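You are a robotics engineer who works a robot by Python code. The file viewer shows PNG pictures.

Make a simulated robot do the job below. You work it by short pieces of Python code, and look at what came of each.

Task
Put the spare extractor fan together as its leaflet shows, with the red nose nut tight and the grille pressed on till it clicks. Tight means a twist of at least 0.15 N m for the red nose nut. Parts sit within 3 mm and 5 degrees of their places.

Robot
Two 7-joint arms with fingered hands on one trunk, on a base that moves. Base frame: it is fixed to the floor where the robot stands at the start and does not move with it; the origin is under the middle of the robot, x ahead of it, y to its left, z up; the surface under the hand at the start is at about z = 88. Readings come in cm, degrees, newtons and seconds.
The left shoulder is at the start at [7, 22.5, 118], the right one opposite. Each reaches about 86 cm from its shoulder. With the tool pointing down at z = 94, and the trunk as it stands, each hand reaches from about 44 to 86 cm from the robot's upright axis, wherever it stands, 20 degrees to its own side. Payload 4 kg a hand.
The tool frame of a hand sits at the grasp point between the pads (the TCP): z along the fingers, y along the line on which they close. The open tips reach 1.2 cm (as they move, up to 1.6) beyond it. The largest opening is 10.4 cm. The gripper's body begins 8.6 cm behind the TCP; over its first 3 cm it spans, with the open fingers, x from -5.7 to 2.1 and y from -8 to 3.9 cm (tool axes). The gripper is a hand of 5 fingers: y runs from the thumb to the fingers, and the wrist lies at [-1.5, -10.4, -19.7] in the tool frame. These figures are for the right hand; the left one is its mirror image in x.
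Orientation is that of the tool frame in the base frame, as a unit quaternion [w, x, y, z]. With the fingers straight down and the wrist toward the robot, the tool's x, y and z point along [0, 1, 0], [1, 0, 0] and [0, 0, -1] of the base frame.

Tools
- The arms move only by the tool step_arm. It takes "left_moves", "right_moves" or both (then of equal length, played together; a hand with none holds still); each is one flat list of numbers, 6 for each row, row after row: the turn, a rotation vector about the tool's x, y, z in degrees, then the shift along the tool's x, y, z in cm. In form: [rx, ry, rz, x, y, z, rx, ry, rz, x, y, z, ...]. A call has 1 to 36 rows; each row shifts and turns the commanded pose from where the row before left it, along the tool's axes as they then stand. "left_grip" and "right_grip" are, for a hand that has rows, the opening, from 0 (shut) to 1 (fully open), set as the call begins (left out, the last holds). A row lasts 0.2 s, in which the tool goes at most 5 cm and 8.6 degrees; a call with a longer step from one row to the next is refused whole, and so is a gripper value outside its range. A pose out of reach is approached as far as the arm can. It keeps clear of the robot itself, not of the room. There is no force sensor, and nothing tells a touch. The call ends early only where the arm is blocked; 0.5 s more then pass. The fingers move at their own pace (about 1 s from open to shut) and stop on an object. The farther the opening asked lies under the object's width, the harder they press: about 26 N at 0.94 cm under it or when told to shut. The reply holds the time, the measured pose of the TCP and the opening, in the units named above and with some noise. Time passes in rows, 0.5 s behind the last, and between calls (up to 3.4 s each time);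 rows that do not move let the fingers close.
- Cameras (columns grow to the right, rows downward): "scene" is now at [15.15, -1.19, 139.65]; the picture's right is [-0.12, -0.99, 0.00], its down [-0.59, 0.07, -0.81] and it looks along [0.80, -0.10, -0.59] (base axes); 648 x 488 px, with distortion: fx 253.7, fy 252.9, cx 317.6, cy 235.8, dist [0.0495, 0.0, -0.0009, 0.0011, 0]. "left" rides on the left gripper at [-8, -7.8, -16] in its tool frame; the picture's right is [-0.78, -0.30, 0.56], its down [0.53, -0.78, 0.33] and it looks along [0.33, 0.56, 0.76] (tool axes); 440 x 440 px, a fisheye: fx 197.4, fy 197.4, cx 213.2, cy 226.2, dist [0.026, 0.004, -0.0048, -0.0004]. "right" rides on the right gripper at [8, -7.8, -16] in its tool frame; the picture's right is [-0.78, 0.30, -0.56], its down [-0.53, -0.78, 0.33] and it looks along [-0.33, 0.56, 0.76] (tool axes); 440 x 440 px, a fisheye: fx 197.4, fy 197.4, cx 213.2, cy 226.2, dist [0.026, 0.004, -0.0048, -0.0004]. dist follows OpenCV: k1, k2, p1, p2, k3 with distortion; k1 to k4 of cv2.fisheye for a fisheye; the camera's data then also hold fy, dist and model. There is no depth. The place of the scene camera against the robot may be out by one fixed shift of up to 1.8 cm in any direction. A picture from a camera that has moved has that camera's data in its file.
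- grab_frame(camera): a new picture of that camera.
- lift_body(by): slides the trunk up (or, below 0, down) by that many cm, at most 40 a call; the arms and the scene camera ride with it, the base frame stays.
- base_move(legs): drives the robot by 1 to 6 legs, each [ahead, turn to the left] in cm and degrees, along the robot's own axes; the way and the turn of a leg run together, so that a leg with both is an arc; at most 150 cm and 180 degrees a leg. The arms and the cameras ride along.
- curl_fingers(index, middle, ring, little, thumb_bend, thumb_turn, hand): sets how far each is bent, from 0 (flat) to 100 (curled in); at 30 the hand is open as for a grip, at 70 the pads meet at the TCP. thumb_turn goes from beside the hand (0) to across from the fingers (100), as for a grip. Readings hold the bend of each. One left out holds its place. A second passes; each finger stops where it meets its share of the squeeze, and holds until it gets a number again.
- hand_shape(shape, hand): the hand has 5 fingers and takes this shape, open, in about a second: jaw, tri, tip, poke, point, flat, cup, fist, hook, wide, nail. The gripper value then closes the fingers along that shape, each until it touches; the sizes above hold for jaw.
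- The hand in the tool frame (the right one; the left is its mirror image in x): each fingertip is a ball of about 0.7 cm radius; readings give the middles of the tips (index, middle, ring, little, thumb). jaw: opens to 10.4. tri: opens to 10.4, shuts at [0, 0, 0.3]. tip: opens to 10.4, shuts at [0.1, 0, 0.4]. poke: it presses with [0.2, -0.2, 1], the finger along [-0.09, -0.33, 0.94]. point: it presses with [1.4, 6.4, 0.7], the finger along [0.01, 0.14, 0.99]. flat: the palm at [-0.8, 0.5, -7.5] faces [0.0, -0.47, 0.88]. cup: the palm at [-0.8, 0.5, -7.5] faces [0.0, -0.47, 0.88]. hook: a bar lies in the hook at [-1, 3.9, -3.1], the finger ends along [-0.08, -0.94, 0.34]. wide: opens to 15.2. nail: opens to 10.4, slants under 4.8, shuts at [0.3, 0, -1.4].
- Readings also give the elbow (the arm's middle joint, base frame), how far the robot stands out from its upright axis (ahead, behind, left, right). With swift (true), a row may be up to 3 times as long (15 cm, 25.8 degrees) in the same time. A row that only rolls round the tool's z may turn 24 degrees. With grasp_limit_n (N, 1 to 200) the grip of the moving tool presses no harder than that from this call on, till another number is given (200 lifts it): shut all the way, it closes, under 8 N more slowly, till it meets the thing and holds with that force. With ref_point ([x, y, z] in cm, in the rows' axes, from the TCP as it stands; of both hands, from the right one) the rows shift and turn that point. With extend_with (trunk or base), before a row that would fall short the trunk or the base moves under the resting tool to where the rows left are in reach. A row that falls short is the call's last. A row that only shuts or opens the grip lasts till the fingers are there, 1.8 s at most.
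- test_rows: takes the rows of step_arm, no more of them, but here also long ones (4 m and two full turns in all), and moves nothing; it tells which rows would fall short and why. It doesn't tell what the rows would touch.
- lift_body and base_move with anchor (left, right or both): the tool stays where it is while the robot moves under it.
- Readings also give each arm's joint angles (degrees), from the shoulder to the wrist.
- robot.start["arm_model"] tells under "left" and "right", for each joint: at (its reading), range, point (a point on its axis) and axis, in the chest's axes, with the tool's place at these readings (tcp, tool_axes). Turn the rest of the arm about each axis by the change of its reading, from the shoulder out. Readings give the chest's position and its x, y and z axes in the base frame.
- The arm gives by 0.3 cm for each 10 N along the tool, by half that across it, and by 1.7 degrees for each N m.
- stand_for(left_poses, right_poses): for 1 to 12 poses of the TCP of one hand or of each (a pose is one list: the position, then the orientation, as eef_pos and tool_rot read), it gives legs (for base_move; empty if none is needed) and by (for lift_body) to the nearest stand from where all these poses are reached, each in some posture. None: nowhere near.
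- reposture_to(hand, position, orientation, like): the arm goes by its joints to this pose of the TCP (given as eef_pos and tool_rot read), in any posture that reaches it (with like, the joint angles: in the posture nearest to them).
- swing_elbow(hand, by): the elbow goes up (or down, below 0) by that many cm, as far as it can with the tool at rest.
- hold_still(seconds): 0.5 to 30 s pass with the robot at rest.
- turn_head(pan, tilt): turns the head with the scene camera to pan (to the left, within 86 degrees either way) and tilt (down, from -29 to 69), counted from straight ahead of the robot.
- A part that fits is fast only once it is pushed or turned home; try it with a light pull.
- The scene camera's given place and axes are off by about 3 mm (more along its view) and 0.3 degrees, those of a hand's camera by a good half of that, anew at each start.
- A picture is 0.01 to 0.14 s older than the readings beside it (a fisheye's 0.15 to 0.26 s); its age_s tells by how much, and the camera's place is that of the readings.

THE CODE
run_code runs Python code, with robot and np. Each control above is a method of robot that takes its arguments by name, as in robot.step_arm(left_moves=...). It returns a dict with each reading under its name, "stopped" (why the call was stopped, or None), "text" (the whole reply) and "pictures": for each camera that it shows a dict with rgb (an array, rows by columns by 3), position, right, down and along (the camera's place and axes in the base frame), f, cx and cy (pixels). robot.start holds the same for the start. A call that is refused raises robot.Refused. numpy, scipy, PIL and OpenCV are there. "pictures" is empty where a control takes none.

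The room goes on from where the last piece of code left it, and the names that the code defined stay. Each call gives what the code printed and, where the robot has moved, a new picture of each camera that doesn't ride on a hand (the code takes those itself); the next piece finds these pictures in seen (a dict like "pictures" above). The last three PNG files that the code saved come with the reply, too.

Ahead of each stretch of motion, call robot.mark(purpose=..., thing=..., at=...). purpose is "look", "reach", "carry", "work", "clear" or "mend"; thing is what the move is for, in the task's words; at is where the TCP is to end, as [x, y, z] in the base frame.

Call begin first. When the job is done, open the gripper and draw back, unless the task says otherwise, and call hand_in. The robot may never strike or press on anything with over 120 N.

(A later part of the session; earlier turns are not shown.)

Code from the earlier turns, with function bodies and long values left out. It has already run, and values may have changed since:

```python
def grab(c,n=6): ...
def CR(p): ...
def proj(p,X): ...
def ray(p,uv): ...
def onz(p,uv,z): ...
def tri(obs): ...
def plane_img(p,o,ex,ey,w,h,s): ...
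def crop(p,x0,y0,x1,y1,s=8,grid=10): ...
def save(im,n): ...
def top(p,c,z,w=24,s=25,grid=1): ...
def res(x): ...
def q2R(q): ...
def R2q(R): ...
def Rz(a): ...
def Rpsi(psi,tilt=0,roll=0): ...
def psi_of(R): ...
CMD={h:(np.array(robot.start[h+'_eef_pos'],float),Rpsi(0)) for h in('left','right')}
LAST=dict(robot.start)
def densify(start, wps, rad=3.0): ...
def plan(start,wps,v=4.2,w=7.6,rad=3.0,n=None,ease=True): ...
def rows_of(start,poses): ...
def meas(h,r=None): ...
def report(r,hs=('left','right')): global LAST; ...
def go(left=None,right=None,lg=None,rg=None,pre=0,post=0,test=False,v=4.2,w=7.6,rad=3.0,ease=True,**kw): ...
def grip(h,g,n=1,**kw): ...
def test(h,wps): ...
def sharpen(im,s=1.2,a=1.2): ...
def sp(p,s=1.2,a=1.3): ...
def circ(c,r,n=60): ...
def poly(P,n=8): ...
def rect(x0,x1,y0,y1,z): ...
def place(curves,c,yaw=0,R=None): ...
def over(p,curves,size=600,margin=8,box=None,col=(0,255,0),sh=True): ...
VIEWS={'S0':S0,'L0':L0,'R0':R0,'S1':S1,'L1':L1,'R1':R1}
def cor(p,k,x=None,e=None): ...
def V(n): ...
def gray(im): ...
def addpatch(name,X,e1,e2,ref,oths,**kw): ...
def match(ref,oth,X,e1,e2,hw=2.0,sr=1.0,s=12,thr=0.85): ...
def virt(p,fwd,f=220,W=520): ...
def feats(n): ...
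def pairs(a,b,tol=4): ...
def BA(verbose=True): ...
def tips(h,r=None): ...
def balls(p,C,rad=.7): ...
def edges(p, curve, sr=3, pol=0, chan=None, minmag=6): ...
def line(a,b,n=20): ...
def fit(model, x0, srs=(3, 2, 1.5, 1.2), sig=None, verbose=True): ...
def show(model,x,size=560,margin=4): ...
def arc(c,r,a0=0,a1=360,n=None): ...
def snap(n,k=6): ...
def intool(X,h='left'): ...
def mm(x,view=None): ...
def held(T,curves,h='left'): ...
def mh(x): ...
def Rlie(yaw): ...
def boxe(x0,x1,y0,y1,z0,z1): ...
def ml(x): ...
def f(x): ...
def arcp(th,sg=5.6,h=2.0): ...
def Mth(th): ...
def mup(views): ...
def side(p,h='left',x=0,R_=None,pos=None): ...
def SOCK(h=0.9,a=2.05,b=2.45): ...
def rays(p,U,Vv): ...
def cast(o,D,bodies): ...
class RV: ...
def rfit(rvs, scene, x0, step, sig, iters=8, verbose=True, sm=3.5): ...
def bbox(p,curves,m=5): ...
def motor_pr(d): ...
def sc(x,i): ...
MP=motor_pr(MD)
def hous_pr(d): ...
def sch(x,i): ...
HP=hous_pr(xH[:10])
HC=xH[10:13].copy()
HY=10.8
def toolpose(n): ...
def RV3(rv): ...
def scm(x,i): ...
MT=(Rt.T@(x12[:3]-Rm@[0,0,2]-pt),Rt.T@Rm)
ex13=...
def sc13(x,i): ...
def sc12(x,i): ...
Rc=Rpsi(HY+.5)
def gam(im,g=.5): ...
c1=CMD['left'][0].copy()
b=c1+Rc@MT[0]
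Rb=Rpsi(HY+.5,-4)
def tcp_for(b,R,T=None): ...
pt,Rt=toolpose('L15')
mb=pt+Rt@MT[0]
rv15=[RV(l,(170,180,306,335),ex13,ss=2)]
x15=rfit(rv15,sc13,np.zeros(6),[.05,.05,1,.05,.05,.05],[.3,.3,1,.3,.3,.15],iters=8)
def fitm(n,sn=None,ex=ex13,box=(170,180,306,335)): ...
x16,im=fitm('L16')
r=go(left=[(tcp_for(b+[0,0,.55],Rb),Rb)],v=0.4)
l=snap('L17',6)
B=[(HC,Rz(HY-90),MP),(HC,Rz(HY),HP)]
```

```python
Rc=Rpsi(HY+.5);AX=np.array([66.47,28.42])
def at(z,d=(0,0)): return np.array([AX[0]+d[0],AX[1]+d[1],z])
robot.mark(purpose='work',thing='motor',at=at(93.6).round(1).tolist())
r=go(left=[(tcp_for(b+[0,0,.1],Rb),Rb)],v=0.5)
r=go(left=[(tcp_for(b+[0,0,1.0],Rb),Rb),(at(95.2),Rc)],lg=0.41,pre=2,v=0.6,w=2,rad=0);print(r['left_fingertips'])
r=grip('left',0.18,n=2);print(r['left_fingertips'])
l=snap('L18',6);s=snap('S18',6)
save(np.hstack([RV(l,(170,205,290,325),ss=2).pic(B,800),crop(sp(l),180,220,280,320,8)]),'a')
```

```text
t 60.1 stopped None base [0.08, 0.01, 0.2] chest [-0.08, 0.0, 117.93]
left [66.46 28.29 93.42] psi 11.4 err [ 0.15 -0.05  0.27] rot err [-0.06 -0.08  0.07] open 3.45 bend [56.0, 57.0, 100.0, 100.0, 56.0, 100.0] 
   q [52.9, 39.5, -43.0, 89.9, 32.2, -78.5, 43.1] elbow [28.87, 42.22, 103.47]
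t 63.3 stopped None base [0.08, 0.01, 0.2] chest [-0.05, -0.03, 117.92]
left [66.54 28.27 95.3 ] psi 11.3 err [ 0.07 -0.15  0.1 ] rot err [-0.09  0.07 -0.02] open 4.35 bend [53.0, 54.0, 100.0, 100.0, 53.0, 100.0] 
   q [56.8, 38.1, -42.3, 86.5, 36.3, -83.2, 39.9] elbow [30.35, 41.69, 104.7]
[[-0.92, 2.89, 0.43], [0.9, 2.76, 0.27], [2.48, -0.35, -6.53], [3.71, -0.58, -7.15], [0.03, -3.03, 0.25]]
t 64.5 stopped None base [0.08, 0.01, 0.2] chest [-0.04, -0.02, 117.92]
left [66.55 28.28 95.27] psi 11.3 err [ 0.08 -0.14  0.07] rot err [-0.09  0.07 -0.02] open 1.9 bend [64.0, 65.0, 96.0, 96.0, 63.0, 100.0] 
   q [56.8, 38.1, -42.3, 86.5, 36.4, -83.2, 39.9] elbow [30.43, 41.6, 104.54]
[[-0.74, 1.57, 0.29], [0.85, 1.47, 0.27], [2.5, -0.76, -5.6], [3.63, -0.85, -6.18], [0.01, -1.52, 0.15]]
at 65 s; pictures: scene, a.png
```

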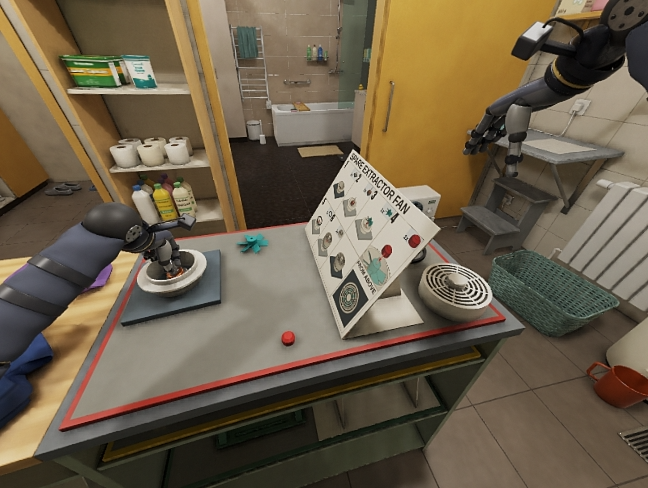

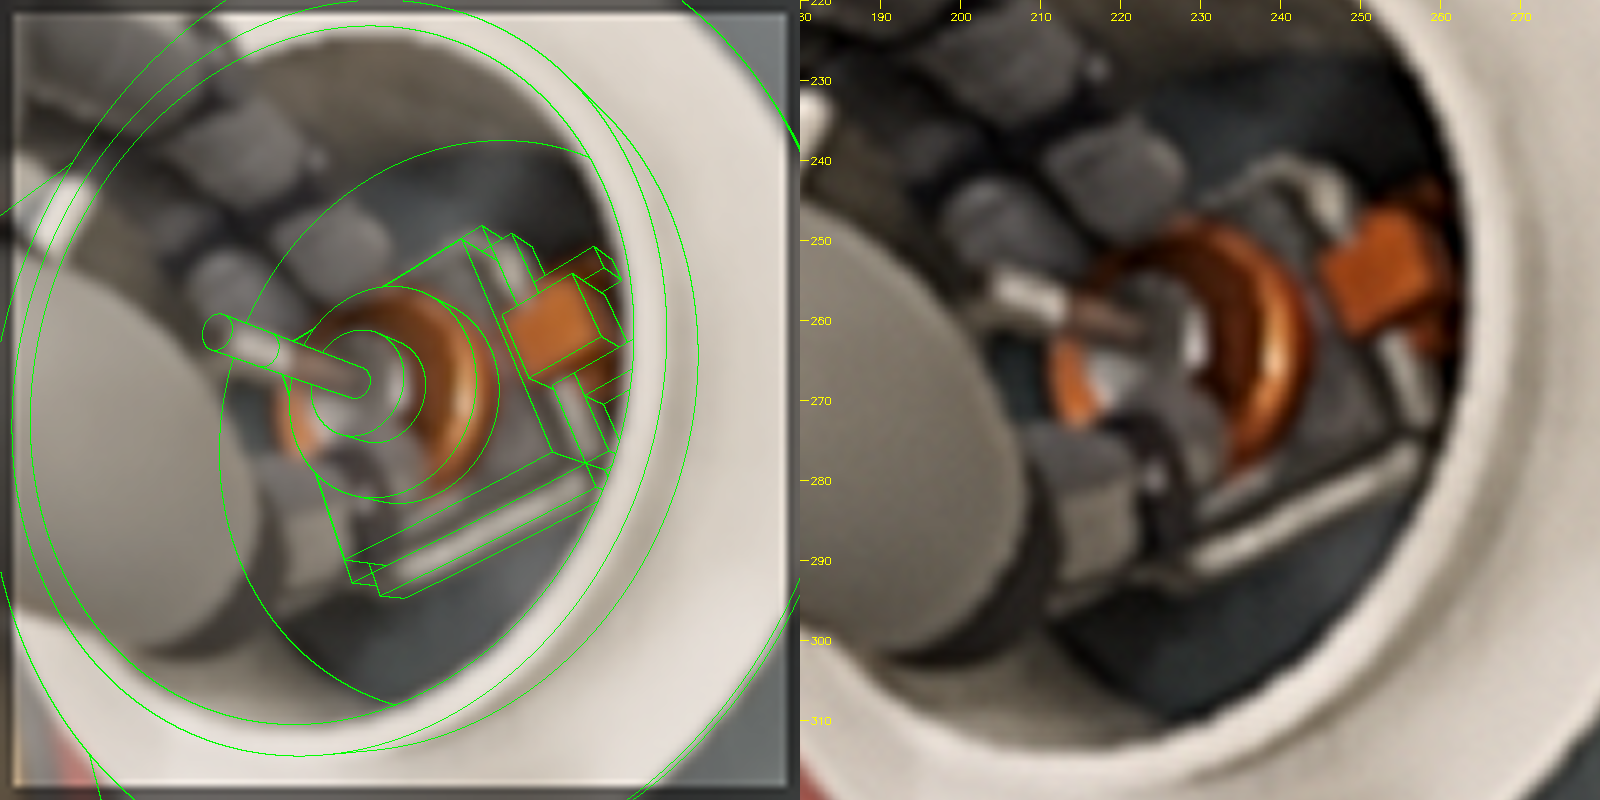

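```python
robot.mark(purpose='work',thing='motor',at=at(93.4).round(1).tolist())
r=go(left=[(at(93.35,(0,.1)),Rc)],v=0.5,post=1);print(r['left_fingertips'])
l=snap('L19',6);print(toolpose('L19')[0])
save(np.hstack([RV(l,(170,205,290,325),ss=2).pic(B,800),crop(sp(l),180,220,280,320,8)]),'a')
```

```text
t 66.4 stopped None base [0.08, 0.01, 0.2] chest [-0.19, -0.16, 117.91]
left [66.43 28.46 94.75] psi 11.4 err [-0.04 -0.06  1.4 ] rot err [-0.17 -0.75  0.06] open 1.87 bend [63.0, 66.0, 99.0, 100.0, 63.0, 100.0] 
   q [56.6, 38.7, -43.5, 86.3, 36.6, -81.3, 40.6] elbow [30.08, 41.92, 104.44]
[[-0.96, 1.6, 0.43], [0.85, 1.42, 0.2], [2.48, -0.54, -6.15], [3.54, -0.62, -6.63], [0.04, -1.62, 0.2]]
[66.46 28.47 94.9 ]
at 66 s; pictures: scene, a.png
```

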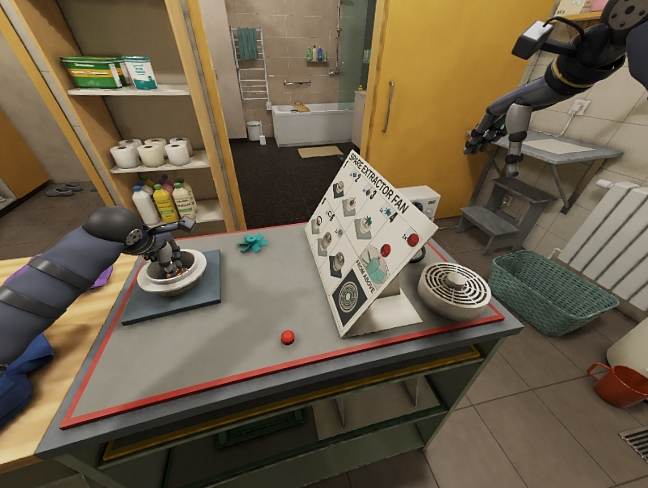

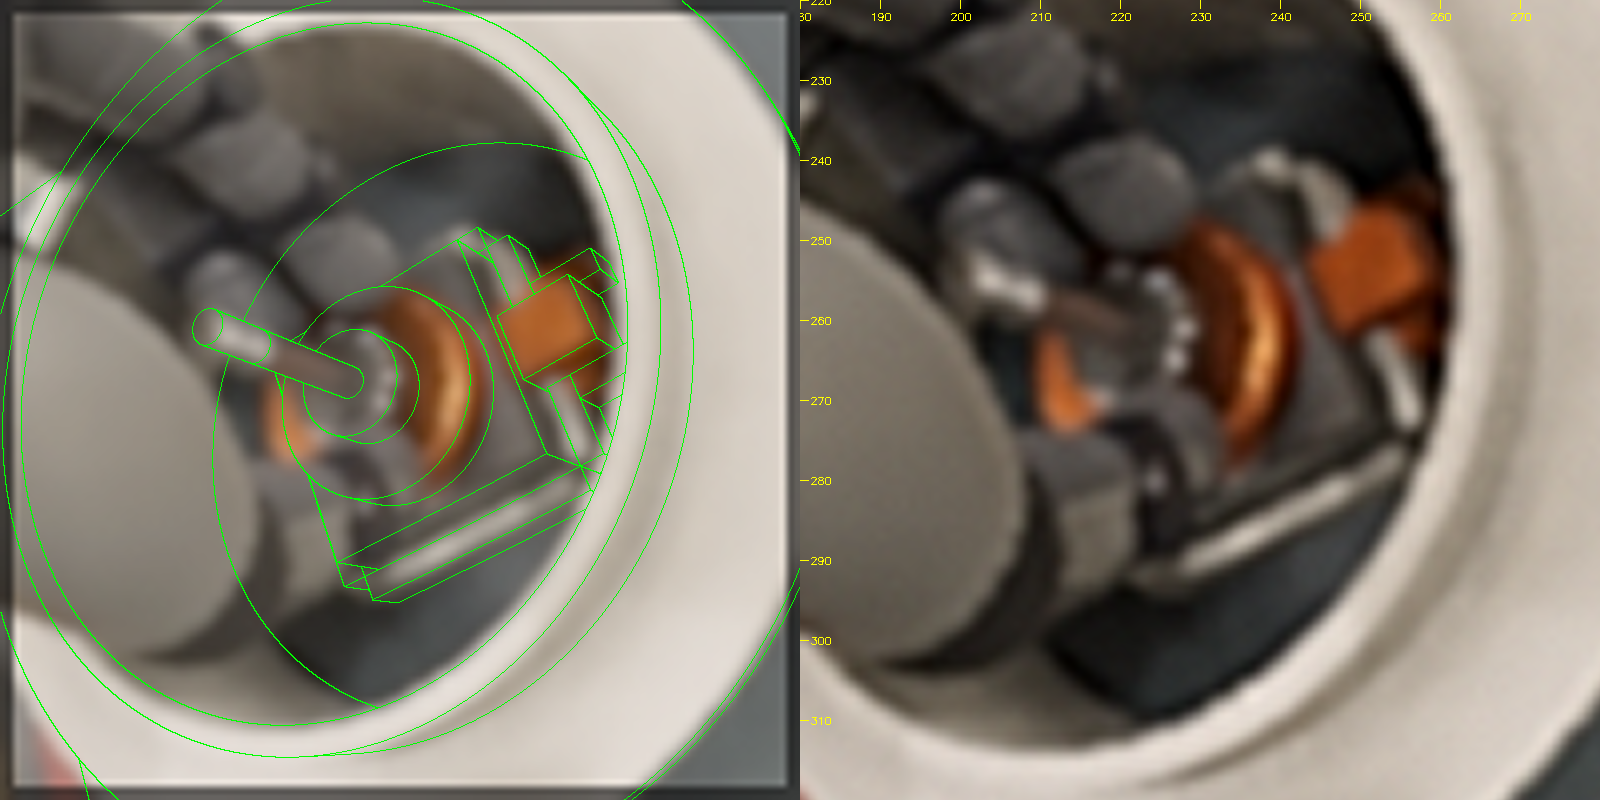

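```python
robot.mark(purpose='work',thing='motor',at=at(95.3).round(1).tolist())
r=go(left=[(at(94.6,(0,.1)),Rc)],lg=0,v=0.6,post=2,grasp_limit_n=7.5);print(r['left_fingertips'])
l=snap('L20',6);print(toolpose('L20')[0])
r=go(left=[(at(95.3,(0,.1)),Rc)],v=0.35);print(r['left_fingertips'])
l=snap('L21',6);print(toolpose('L21')[0])
save(np.hstack([RV(V(n),(185,220,275,310),ss=2).pic(B,800) for n in('L20','L21')]),'a')
```

```text
t 67.5 stopped None base [0.08, 0.01, 0.2] chest [-0.06, 0.01, 117.87]
left [66.46 28.36 94.85] psi 11.2 err [-0.01 -0.16  0.25] rot err [-0.07 -0.09 -0.1 ] open 1.73 bend [63.0, 66.0, 99.0, 100.0, 64.0, 100.0] 
   q [57.0, 38.7, -43.4, 86.6, 36.9, -82.3, 40.5] elbow [30.12, 41.9, 104.53]
[[-0.81, 1.68, 0.38], [0.83, 1.44, 0.36], [2.53, -0.47, -6.18], [3.67, -0.75, -6.76], [-0.03, -1.45, 0.24]]
[66.43 28.38 94.91]
t 68.4 stopped None base [0.08, 0.01, 0.2] chest [-0.02, 0.04, 117.88]
left [66.41 28.53 95.29] psi 11.3 err [-0.06  0.01 -0.01] rot err [-0.09  0.07 -0.02] open 1.39 bend [68.0, 67.0, 99.0, 100.0, 65.0, 100.0] 
   q [57.5, 38.7, -43.3, 86.5, 37.2, -83.0, 40.3] elbow [29.9, 42.44, 104.81]
[[-0.81, 1.13, 0.33], [0.94, 1.23, 0.27], [2.53, -0.47, -6.18], [3.67, -0.75, -6.76], [-0.1, -0.93, 0.23]]
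[66.46 28.51 95.3 ]
at 68 s; pictures: scene, a.png
```

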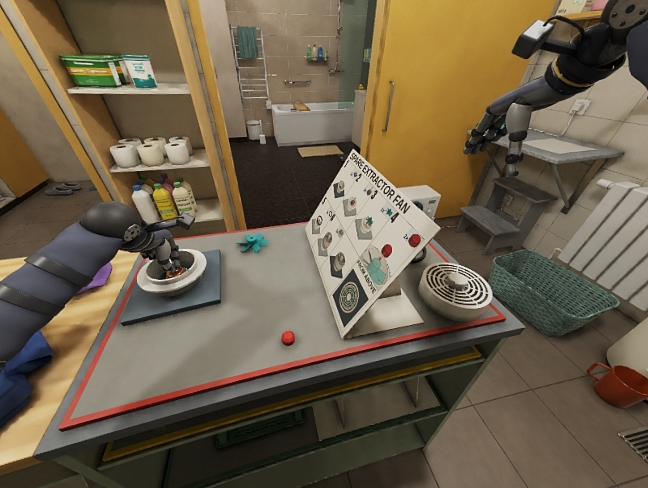

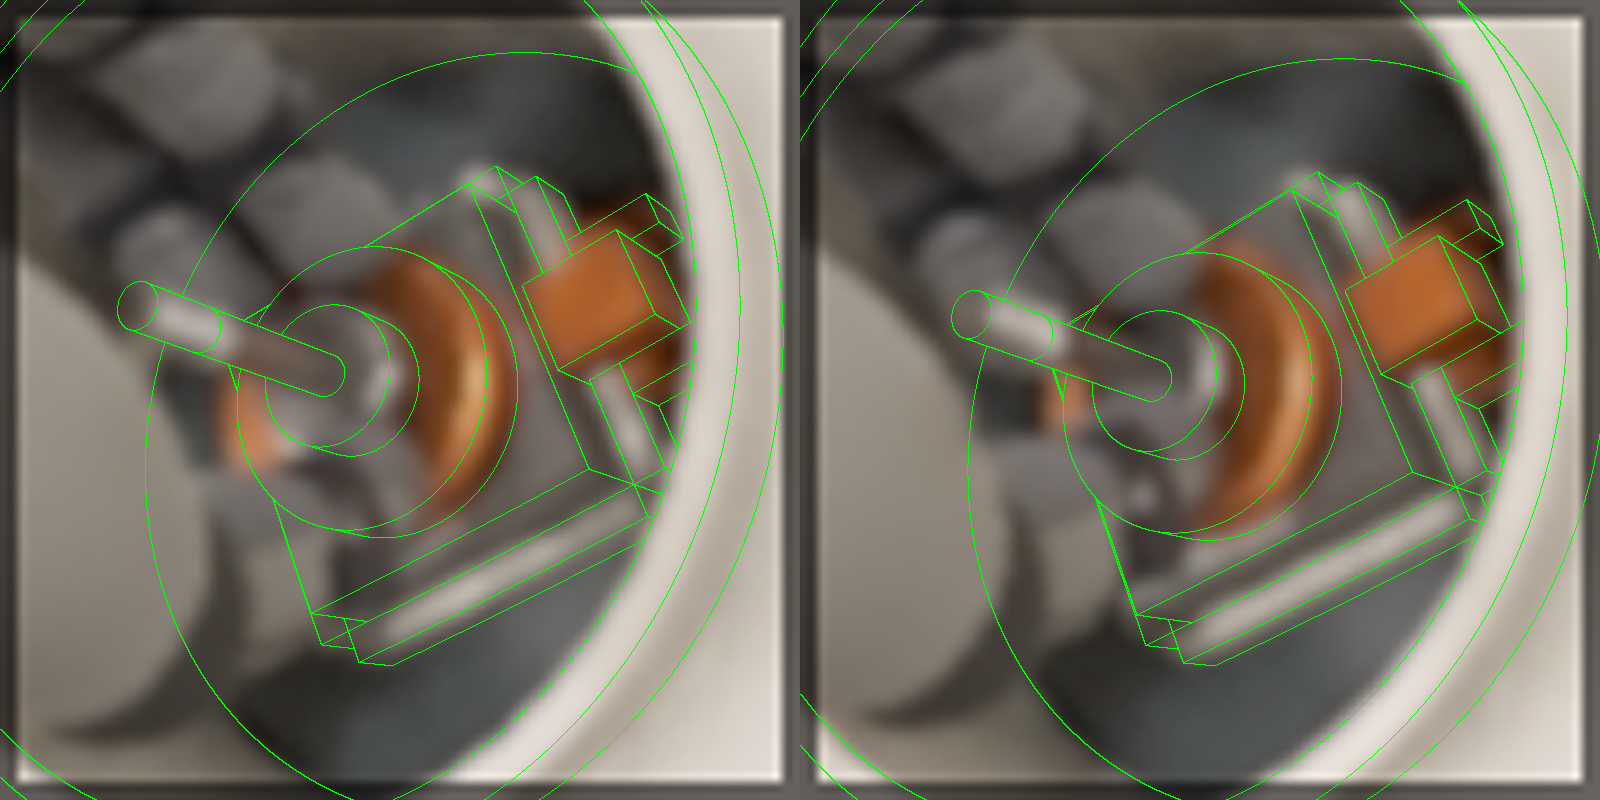

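```python
def imp_bodies(c,R,d):
    rh,hh,rb,ch,pit,zb,hole=d;c=np.array(c,float)
    B=[(c,R,[('cyl',(hole,rh,0,hh))])]
    for k in range(6):
        Q=R@Rz(60*k)@RV3([pit,0,0]);B.append((c+R@[0,0,zb],Q,[('box',(rh*.8,rb,-ch/2,ch/2,-.1,.1))]))
    return B
vv={n:V(n) for n in VIEWS}
IC=[circ([81.42,11.34,88.7],4.8),circ([81.42,11.34,91.2],2),circ([81.42,11.34,90.2],4.8)]
save(np.hstack([top(sp(vv[n]),(81.42,11.34),89.5,12,40) for n in('L6','L12','R0')]),'b')
rvi=[RV(vv[n],bbox(vv[n],IC,4),ss=2 if n[0]=='L' else 3) for n in('L6','L1','R0','S6','L12')]
def sci(x,i): return imp_bodies([x[0],x[1],x[2]],Rz(x[3]),x[4:])
best=[]
for pit in(-35,35):
  for yaw in range(0,60,10):
    x=np.array([81.42,11.34,88.7,yaw,1.4,2.5,4.5,1.9,pit,.7,.3]);e=0
    for v in rvi[:3]:
        _,C=v.cover(sci(x,0));m=1-C[0];g=v.Y[...,1]-v.Y[...,0];e+=np.corrcoef(m.ravel(),g.ravel())[0,1]
    best.append((e,pit,yaw))
print(sorted(best)[-3:]);_,pit,yaw=max(best)
xI=rfit(rvi,sci,[81.42,11.34,88.7,yaw,1.4,2.5,4.5,1.9,pit,.7,.3],[.06,.06,.06,1.5,.06,.06,.08,.08,2,.06,.04],[.3,.3,.05,10,.3,.3,.5,.5,10,.3,.1],iters=10)
save(np.hstack([rvi[i].pic(sci(xI,i),400) for i in range(4)]),'a')
```

```text
[(np.float64(2.3294534471895796), -35, 30), (np.float64(2.5861546983373165), 35, 20), (np.float64(2.6694658219465452), 35, 30)]
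it 9 res 0.0225 [81.36, 11.31, 88.7, 26.87, 1.52, 2.56, 4.79, 2.06, 23.07, 0.68, 0.28] 
  sd [0.02, 0.01, 0.05, 0.17, 0.01, 0.05, 0.02, 0.02, 0.54, 0.05, 0.01]
at 68 s; pictures: b.png, a.png
```

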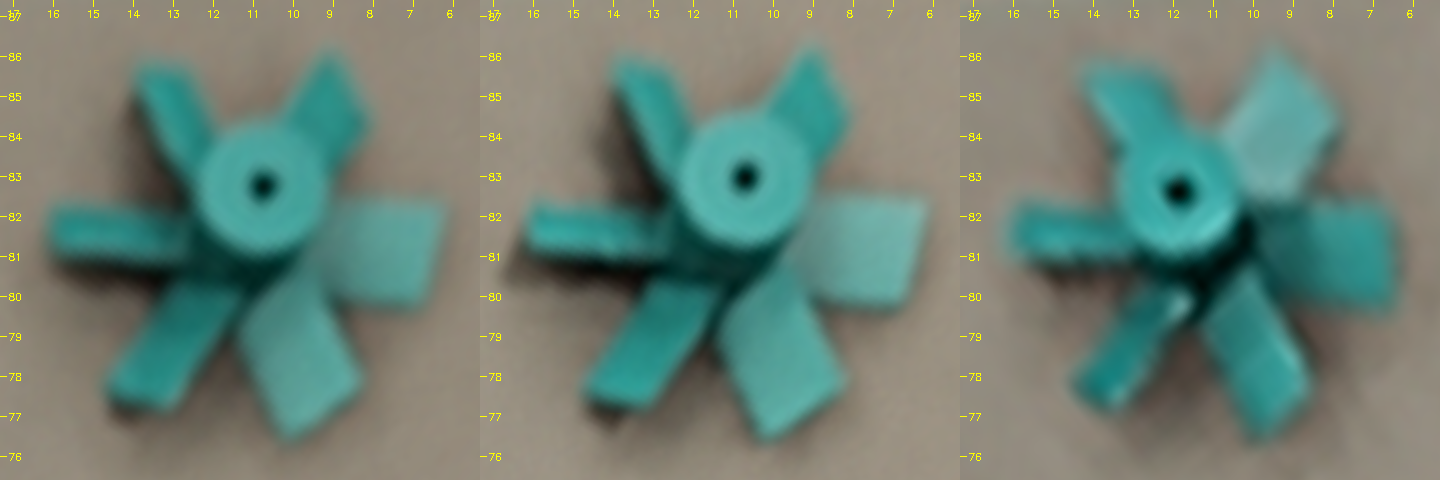

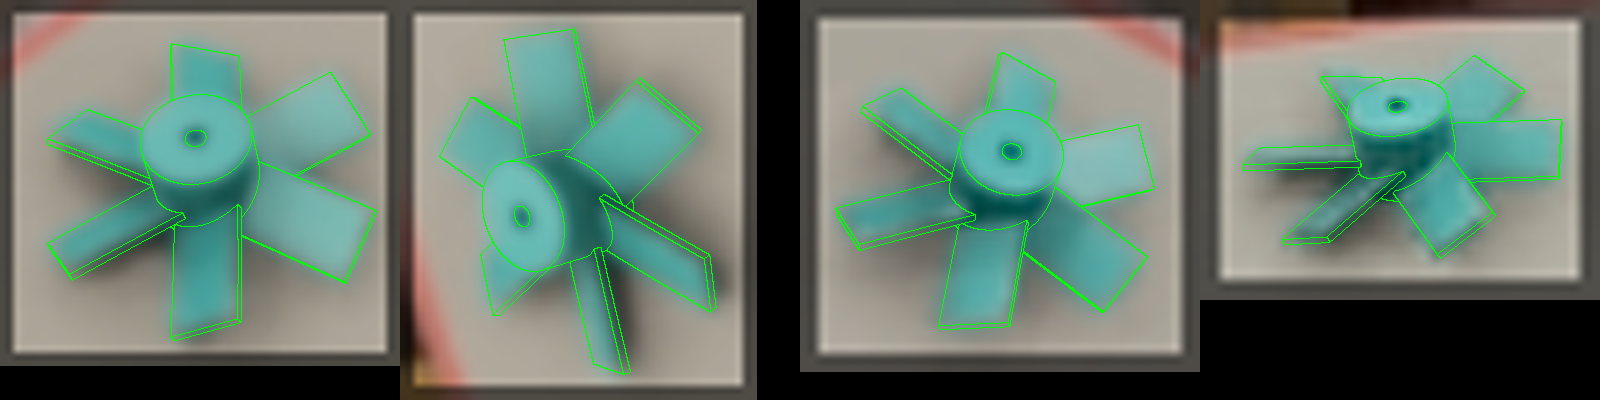

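```python
ID_=xI[4:].copy();IP=np.array([81.36,11.31,88.7])
test('left',[(at(102),Rc),(IP+[0,0,12],Rpsi(12)),(IP+[0,0,2.4],Rpsi(12))])
for ps in (12,0,-48):
    o=robot.stand_for(left_poses=[list(IP+[0,0,2.4])+R2q(Rpsi(ps)),list(IP+[0,0,10])+R2q(Rpsi(ps)),list(at(100))+R2q(Rpsi(-4))]);print(ps,o['text'])
# the robot's own base and the table's front, from earlier pictures
l1=V('L1');r0=V('R0')
print(tri([(l1,(403,178)),(r0,(84.5,411))]))
save(np.hstack([top(V('L1'),(25,0),30,90,8,10),top(V('R0'),(25,0),30,90,8,10)]),'a')
for uv in[(320,416),(400,394),(200,447)]:print(onz(V('S1'),uv,88.6))
```

```text
left hand would fall short: row 2, 3 (row 2: the arm is stretched; short by 1.1 cm and 0.0 degrees; no clear posture reaches the last pose from here; it does with the base 10.0 cm ahead and 0.0 to the left; it does with the tool turned by [6.0, -29.0, 0.0] degrees about the base axes; with extend_with the robot looks for a place from which the rows are in reach)
left fingertips at the last pose, as now bent (base frame): [[82.7, 10.8, 90.8], [82.4, 12.5, 90.8], [80.4, 13.7, 97.3], [80.0, 14.8, 97.9], [80.5, 11.0, 91.0]]
12 legs: [[0.0, -45.0], [10.61, 0.0], [0.0, 30.0]]
by: 0.0
0 legs: [[7.5, 0.0], [0.0, -15.0]]
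by: 0.0
-48 legs: [[7.5, 0.0], [0.0, -30.0]]
by: 0.0
(array([ -8.47, -19.57,  26.11]), [[0.1, -0.0], [0.1, -0.1]])
[32.87 -4.28 88.6 ]
[ 34.64 -18.86  88.6 ]
[31.24 14.44 88.6 ]
at 68 s; pictures: scene, a.png
```

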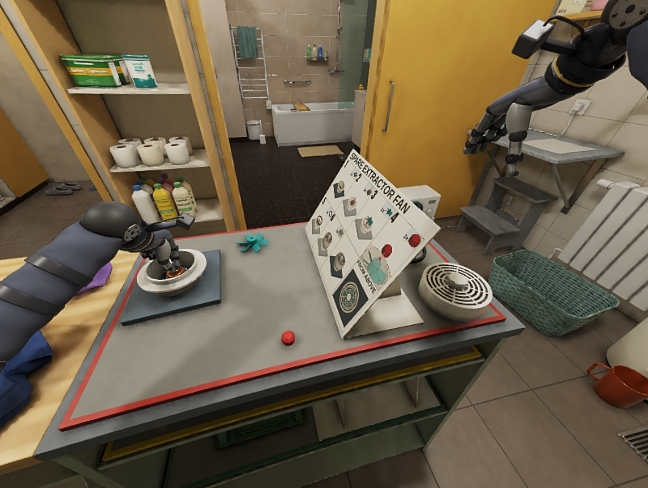

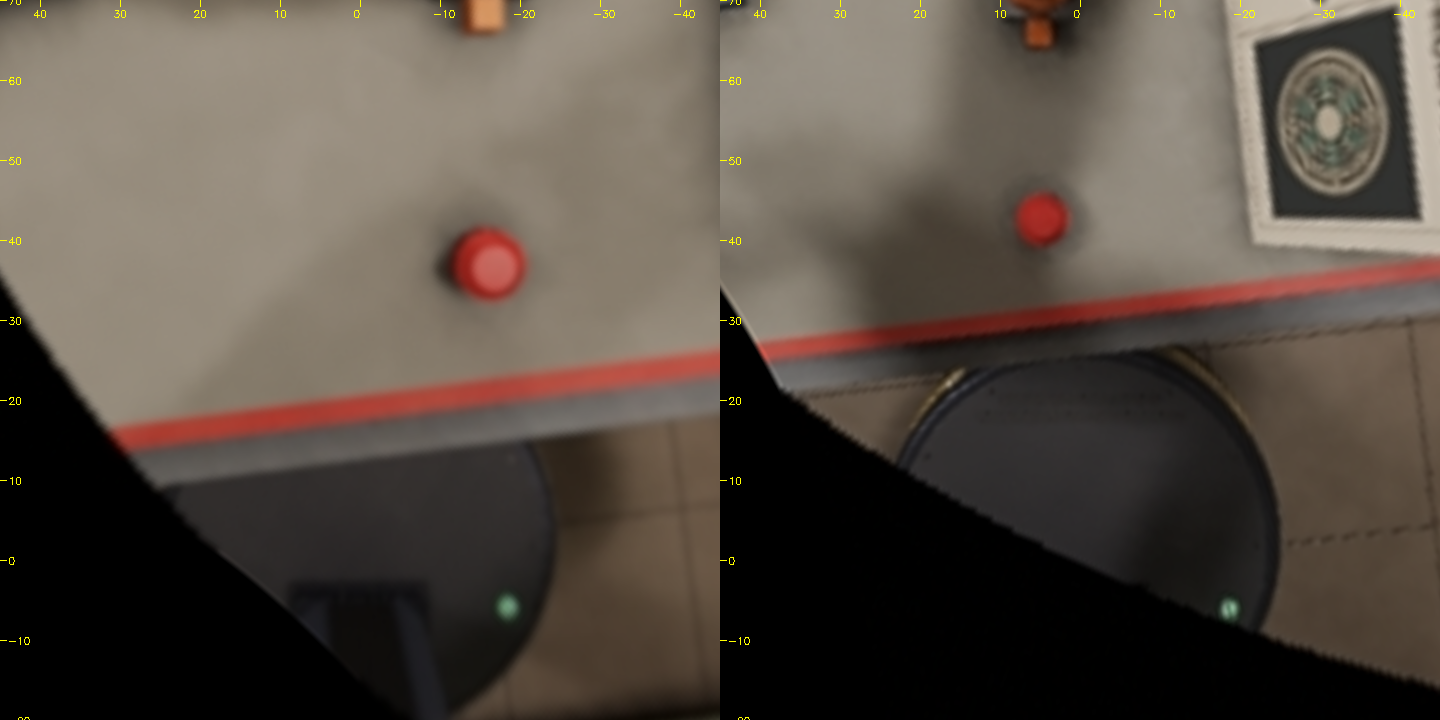

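```python
robot.mark(purpose='clear',thing='motor',at=[73,14,101])
r=go(left=[(at(101.5),Rc),((74.5,12.5,100),Rpsi(12))],lg=0.36,pre=2,v=3,rad=3)
robot.mark(purpose='reach',thing='impeller',at=[80.5,12.5,100])
before={h:meas(h) for h in CMD};b0=np.array(LAST['robot x, y, heading'])
def base_go(legs,**kw):
    b0=np.array(LAST['robot x, y, heading'],float)
    r=robot.base_move(legs=legs,**kw);b1=np.array(r['robot x, y, heading'],float);Q=Rz(b1[2]-b0[2])
    for h in CMD:
        if kw.get('anchor') in(h,'both'):continue
        p,R=CMD[h];CMD[h]=(Q@(p-[b0[0],b0[1],0])+[b1[0],b1[1],0],Q@R)
    report(r);return r
r=base_go([[6,0]]);print(r['text'][:300])
l=snap('L22',6);s=snap('S22',6);print(toolpose('L22')[0])
rvi=[RV(l,bbox(l,IC,4),ss=2),RV(s,bbox(s,IC,4))]
save(np.hstack([v.pic(sci(xI,0),700) for v in rvi]),'a')
```

```text
t 72.0 stopped None base [0.08, 0.01, 0.2] chest [-0.01, 0.02, 117.91]
left [74.53 12.48 99.92] psi 11.8 err [ 0.03 -0.02 -0.08] rot err [-0.12  0.39 -0.23] open 3.53 bend [56.0, 56.0, 95.0, 96.0, 57.0, 100.0] 
   q [74.5, 10.9, -50.6, 56.8, 29.8, -83.1, 43.2] elbow [38.75, 27.22, 110.35]
t 73.5 stopped None base [6.22, -0.25, -0.1] chest [6.52, 0.0, 117.94]
left [81.03 12.58 99.67] psi 11.8 err [ 0.33  0.73 -0.33] rot err [0.02 0.57 0.07] open 3.53 bend [56.0, 56.0, 95.0, 96.0, 57.0, 100.0] 
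   q [74.4, 10.9, -50.6, 56.8, 29.8, -83.0, 43.2] elbow [44.73, 27.42, 110.21]
right [ 66.52 -39.05 121.63] psi 0.1 err [ 0.59  0.52 -0.37] rot err [0.   0.32 0.38] open 10.37 bend [30.0, 30.0, 30.0, 30.0, 30.0, 97.0] 
   q [99.2, 55.0, -58.7, 78.8, -106.7, 94.6, -161.3] elbow [32.81, -48.62, 122.14]
time: 73.5
left_eef_pos: [81.03, 12.58, 99.67]
left_tool_rot: [-0.004, 0.631, 0.776, -0.003]
left_opening: 3.53
left_shape: tri
left_bend: [56.0, 56.0, 95.0, 96.0, 57.0, 100.0]
left_fingertips: [[-0.81, 2.54, 0.43], [0.94, 2.5, 0.45], [2.43, -0.69, -5.54], [3.68, -0.88, -6.25], [-0.01, -2.63, 0.31]]
[80.94 12.59 99.61]
at 74 s; pictures: scene, a.png
```

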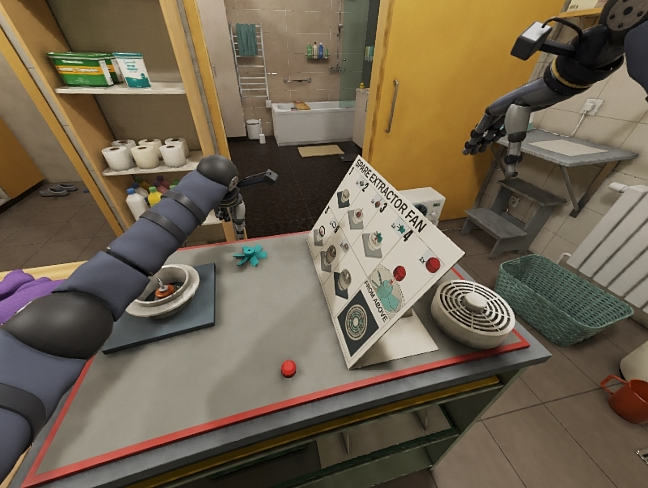

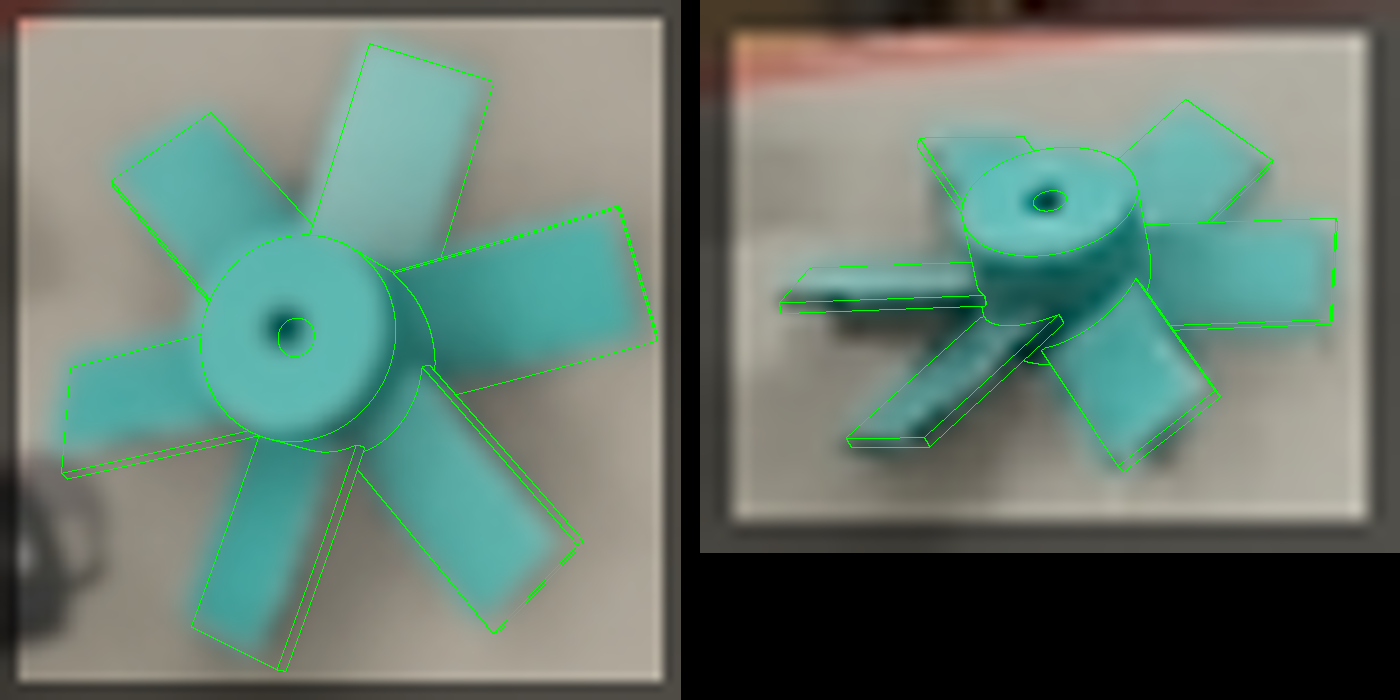

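```python
print(LAST['chest axes'])
CMD['left']=(np.array([81.0,12.5,100]),Rpsi(12));CMD['right']=(np.array([66.5,-39.0,122]),Rpsi(0))
def sci2(x,i): return imp_bodies([x[0],x[1],x[2]],Rz(x[3]),ID_)
xi=rfit(rvi,sci2,[81.4,11.4,88.7,27],[.05,.05,.05,1],[.3,.3,.15,3],iters=8)
off=toolpose('L22')[0]-CMD['left'][0];print(off)
G=np.array([xi[0],xi[1],xi[2]+2.5])-[0,0.05,0]-off*[0,0,1]
robot.mark(purpose='reach',thing='impeller',at=G.round(1).tolist())
r=go(left=[(G+[0,0,4],Rpsi(12)),(G,Rpsi(12))],lg=0.44,v=2,rad=2);print(r['left_fingertips'])
l=snap('L23',6);s=snap('S23',6);print(toolpose('L23')[0])
IC2=[circ([xi[0],xi[1],88.7],4.8),circ([xi[0],xi[1],91.2],2)]
save(np.hstack([RV(q,bbox(q,IC2,6),ss=2).pic(sci2(xi,0),750) for q in(l,s)]),'a')
```

```text
[[1.0, 0.0002, -0.004], [-0.0002, 1.0, 0.0004], [0.004, -0.0004, 1.0]]
it 6 res 0.0268 [81.57, 11.48, 88.54, 26.54] 
  sd [0.01, 0.01, 0.02, 0.16]
[-0.06  0.09 -0.39]
t 75.2 stopped None base [6.18, -0.25, -0.1] chest [5.89, -0.06, 117.83]
left [81.07 11.42 91.45] psi 11.9 err [-0.5  -0.01  0.02] rot err [-0.16 -0.02 -0.14] open 4.37 bend [52.0, 52.0, 95.0, 96.0, 54.0, 100.0] 
   q [67.8, 8.7, -52.2, 52.3, 25.5, -73.9, 45.4] elbow [43.89, 26.29, 106.32]
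[[-0.87, 2.99, 0.42], [0.94, 3.06, 0.37], [2.43, -0.69, -5.54], [3.68, -0.88, -6.25], [-0.06, -3.07, 0.32]]
[81.25 11.49 91.52]
at 75 s; pictures: scene, a.png
```

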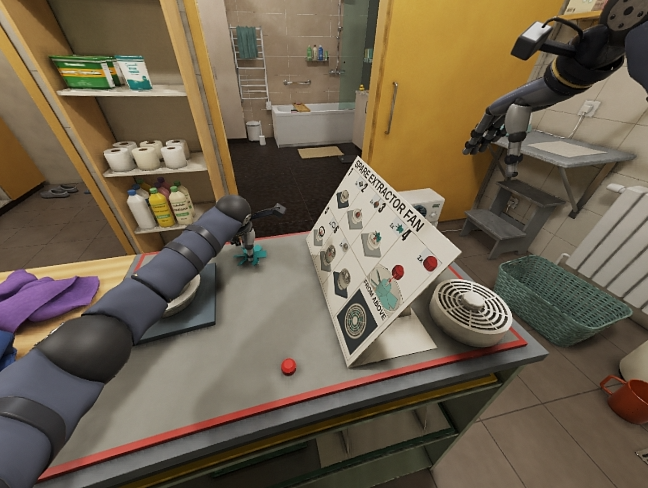

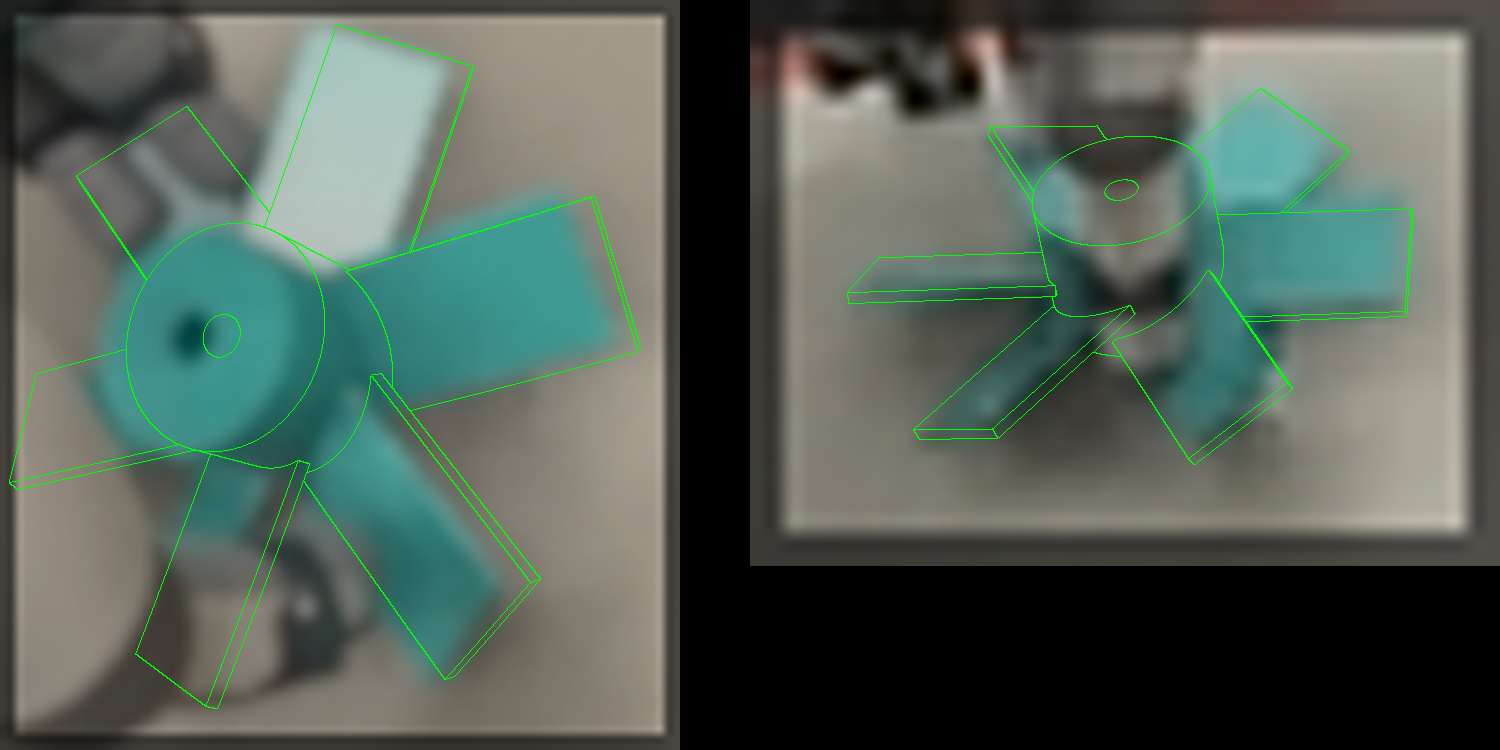

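```python
def green_excl(p,box):
    # mask of dark, grey pixels (the fingers)
    x0,y0,x1,y1=[int(round(b)) for b in box];I=p['rgb'][y0:y1,x0:x1].astype(int);return I
ex23=[[(170,215),(170,300),(236,305),(236,290),(228,279),(212,280),(204,266),(197,259),(200,250),(209,243),(220,240),(222,215)]]
def fit_imp(ln,sn,x0,ex,exs=(),sig=(.4,.4,.2,3),tilt=False):
    l=V(ln);C=[circ(np.array(x0[:3])+[0,0,.6],5),circ(np.array(x0[:3])+[0,0,2.5],2)]
    rv=[RV(l,bbox(l,C,6),ex,ss=2)]
    if sn: s=V(sn);rv.append(RV(s,bbox(s,C,4),exs))
    f=lambda x,i:imp_bodies(np.array(x[:3]),RV3([x[4],x[5],0])@Rz(x[3]),ID_)
    x=rfit(rv,f,list(x0)+[0,0],[.05,.05,.05,1]+[1. if tilt else 0]*2,list(sig)+[4,4],iters=10)
    return x,np.hstack([v.pic(f(x,0),750) for v in rv])
xi,im=fit_imp('L23','S23',[81.6,11.7,88.7,26.5],ex23,[[(246,230),(255,230),(255,258),(246,258)]])
pt,Rt=toolpose('L23');print('hub base in tool',Rt.T@(xi[:3]-pt))
save(im,'a')
```

```text
it 6 res 0.0314 [81.55, 11.73, 88.76, 27.29, 0.0, 0.0] 
  sd [0.02, 0.02, 0.03, 0.19, 0.0, 0.0]
hub base in tool [0.18 0.34 2.76]
at 75 s; pictures: a.png
```

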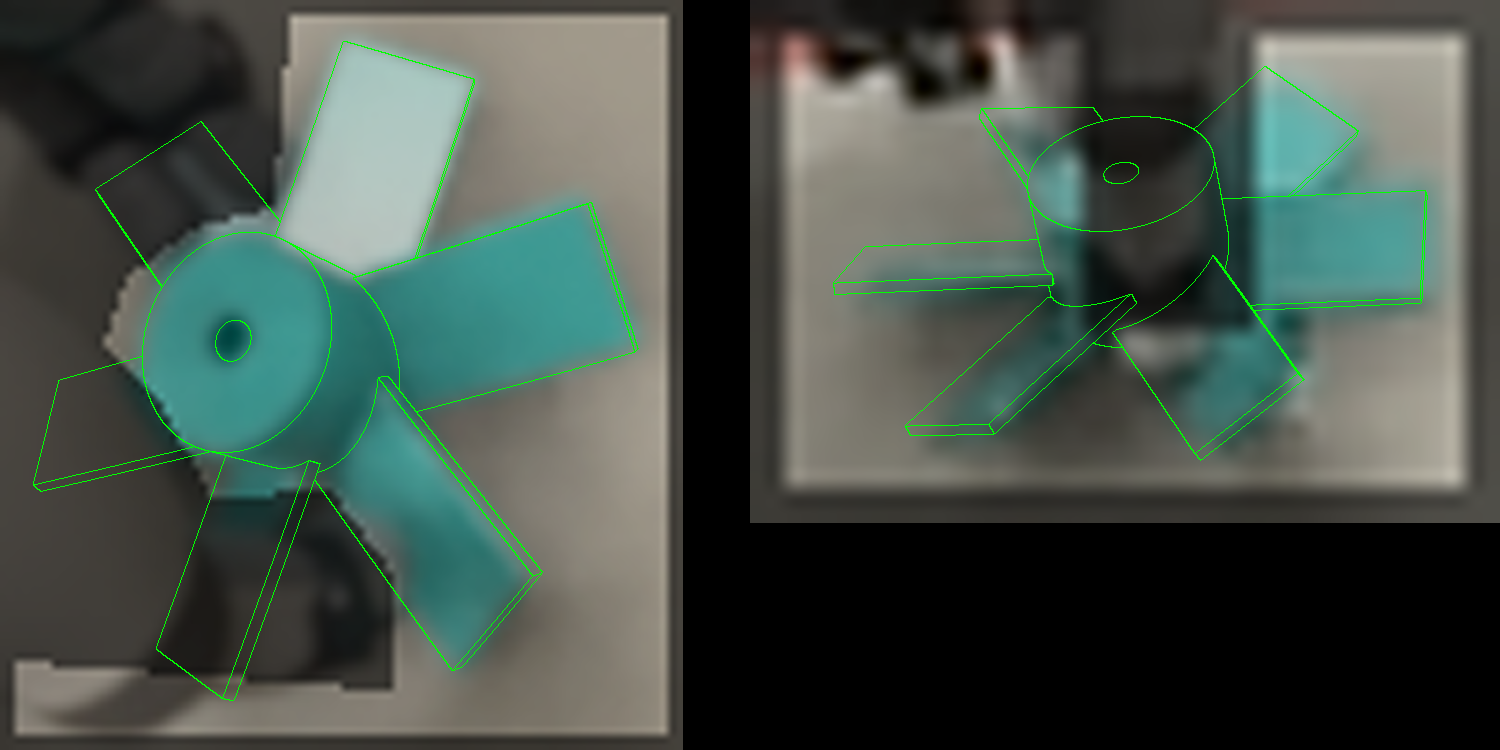

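```python
G=CMD['left'][0]+Rpsi(12)@[0.15,0.32,0.3]
robot.mark(purpose='reach',thing='impeller',at=G.round(1).tolist())
r=go(left=[(G,Rpsi(12))],v=0.5)
r=grip('left',0,grasp_limit_n=7);print(r['left_fingertips'])
l=snap('L24',4)
robot.mark(purpose='carry',thing='impeller',at=(G+[0,0,2]).round(1).tolist())
r=go(left=[(G+[0,0,2],Rpsi(12))],v=0.9);print(r['left_fingertips'])
l=snap('L25',6);s=snap('S25',6)
ex25=[[(170,215),(170,300),(236,305),(236,285),(230,274),(214,276),(204,266),(197,259),(200,250),(209,246),(222,243),(226,236),(222,215)]]
pt,Rt=toolpose('L24');xa,ima=fit_imp('L24',None,list(pt+Rt@[0,0,2.46])+[27],ex25,sig=(.3,.3,.05,3));print(Rt.T@(xa[:3]-pt))
pt,Rt=toolpose('L25');xb,imb=fit_imp('L25',None,list(pt+Rt@[0,0,2.46])+[27],ex25,sig=(.3,.3,.1,3),tilt=True);print(Rt.T@(xb[:3]-pt))
save(np.hstack([ima,imb]),'a')
```

```text
t 75.8 stopped None base [6.18, -0.25, -0.1] chest [5.9, -0.05, 117.82]
left [81.45 11.6  91.35] psi 11.7 err [-0.41 -0.04  0.22] rot err [-0.07 -0.09 -0.3 ] open 4.49 bend [52.0, 53.0, 95.0, 96.0, 54.0, 100.0] 
   q [67.9, 8.5, -52.1, 51.2, 25.5, -73.1, 44.9] elbow [43.88, 25.68, 106.84]
t 76.5 stopped None base [6.18, -0.25, -0.1] chest [5.89, -0.06, 117.82]
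left [81.5  11.6  91.36] psi 11.8 err [-0.36 -0.04  0.23] rot err [ 0.11 -0.23 -0.23] open 3.8 bend [52.0, 56.0, 95.0, 96.0, 57.0, 100.0] 
   q [68.0, 8.4, -52.1, 51.1, 25.4, -73.0, 44.9] elbow [43.88, 25.78, 106.78]
[[-0.87, 2.99, 0.42], [0.86, 2.45, 0.45], [2.43, -0.69, -5.54], [3.68, -0.88, -6.25], [0.02, -2.34, 0.3]]
t 77.6 stopped None base [6.18, -0.25, -0.1] chest [5.93, 0.1, 117.85]
left [81.4  11.75 92.91] psi 11.8 err [-0.46  0.11 -0.22] rot err [-0.2   0.31 -0.23] open 2.96 bend [52.0, 68.0, 95.0, 96.0, 57.0, 100.0] 
   q [69.4, 8.6, -51.4, 51.8, 26.2, -75.2, 44.1] elbow [44.39, 25.92, 107.37]
[[-0.87, 2.99, 0.42], [0.82, 0.95, 0.36], [2.43, -0.69, -5.54], [3.68, -0.88, -6.25], [0.06, -2.42, 0.33]]
it 8 res 0.0132 [81.14, 11.73, 88.95, 30.49, 0.0, 0.0] 
  sd [0.02, 0.02, 0.03, 0.2, 0.0, 0.0]
[ 0.15 -0.18  2.46]
it 9 res 0.0217 [81.44, 11.94, 90.52, 30.62, 5.99, -0.59] 
  sd [0.04, 0.03, 0.04, 0.4, 0.76, 0.71]
[ 0.11 -0.06  2.43]
at 79 s; pictures: scene, a.png
```

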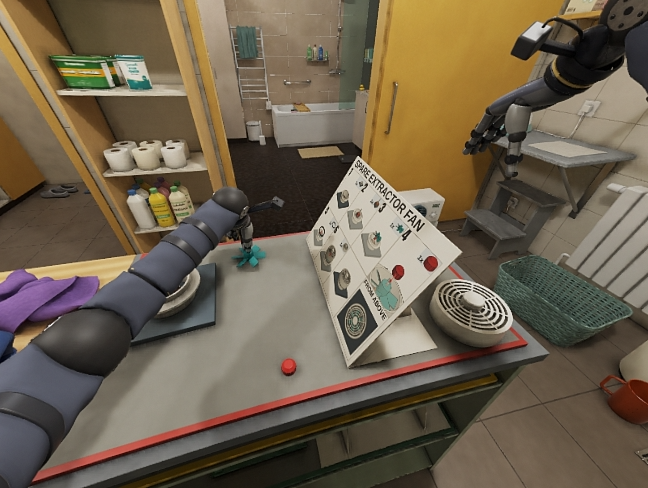

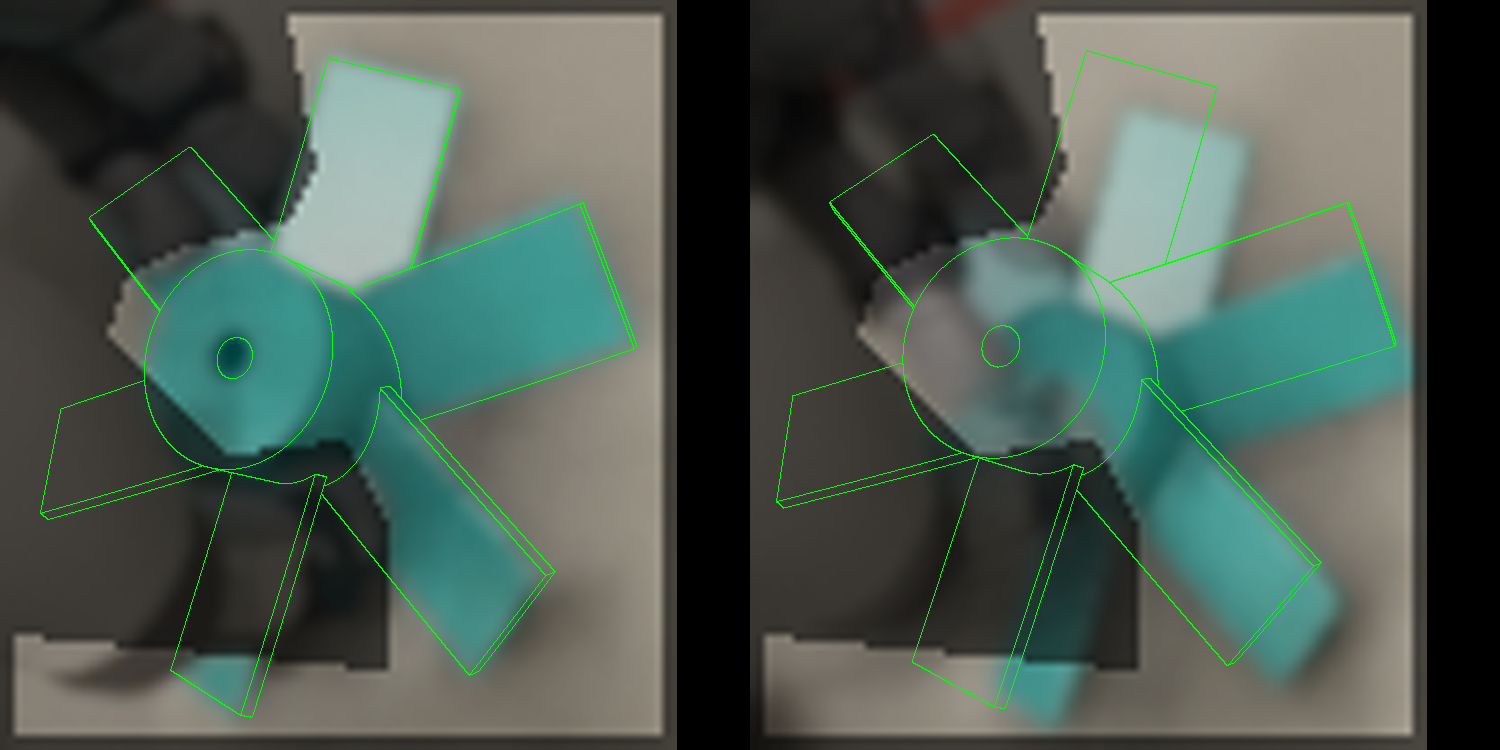

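```python
ex25=[[(170,215),(170,300),(234,305),(236,288),(232,275),(226,264),(214,262),(216,250),(224,243),(226,236),(222,215)]]
pt,Rt=toolpose('L25');xb,imb=fit_imp('L25','S25',[81.3,11.75,88.75,30],ex25,[[(243,225),(253,225),(254,253),(245,253)]],sig=(.4,.4,.1,4));print('hub base in tool',Rt.T@(xb[:3]-pt),pt,CMD['left'][0])
save(imb,'a');save(np.hstack([crop(sp(V(n)),180,215,280,315,7.5) for n in('L24','L25')]),'b')
```

```text
it 9 res 0.0232 [81.0, 11.97, 88.72, 32.47, 0.0, 0.0] 
  sd [0.02, 0.01, 0.03, 0.18, 0.0, 0.0]
hub base in tool [ 0.23 -0.48  4.22] [81.53 11.84 92.94] [81.86 11.64 93.13]
at 79 s; pictures: a.png, b.png
```

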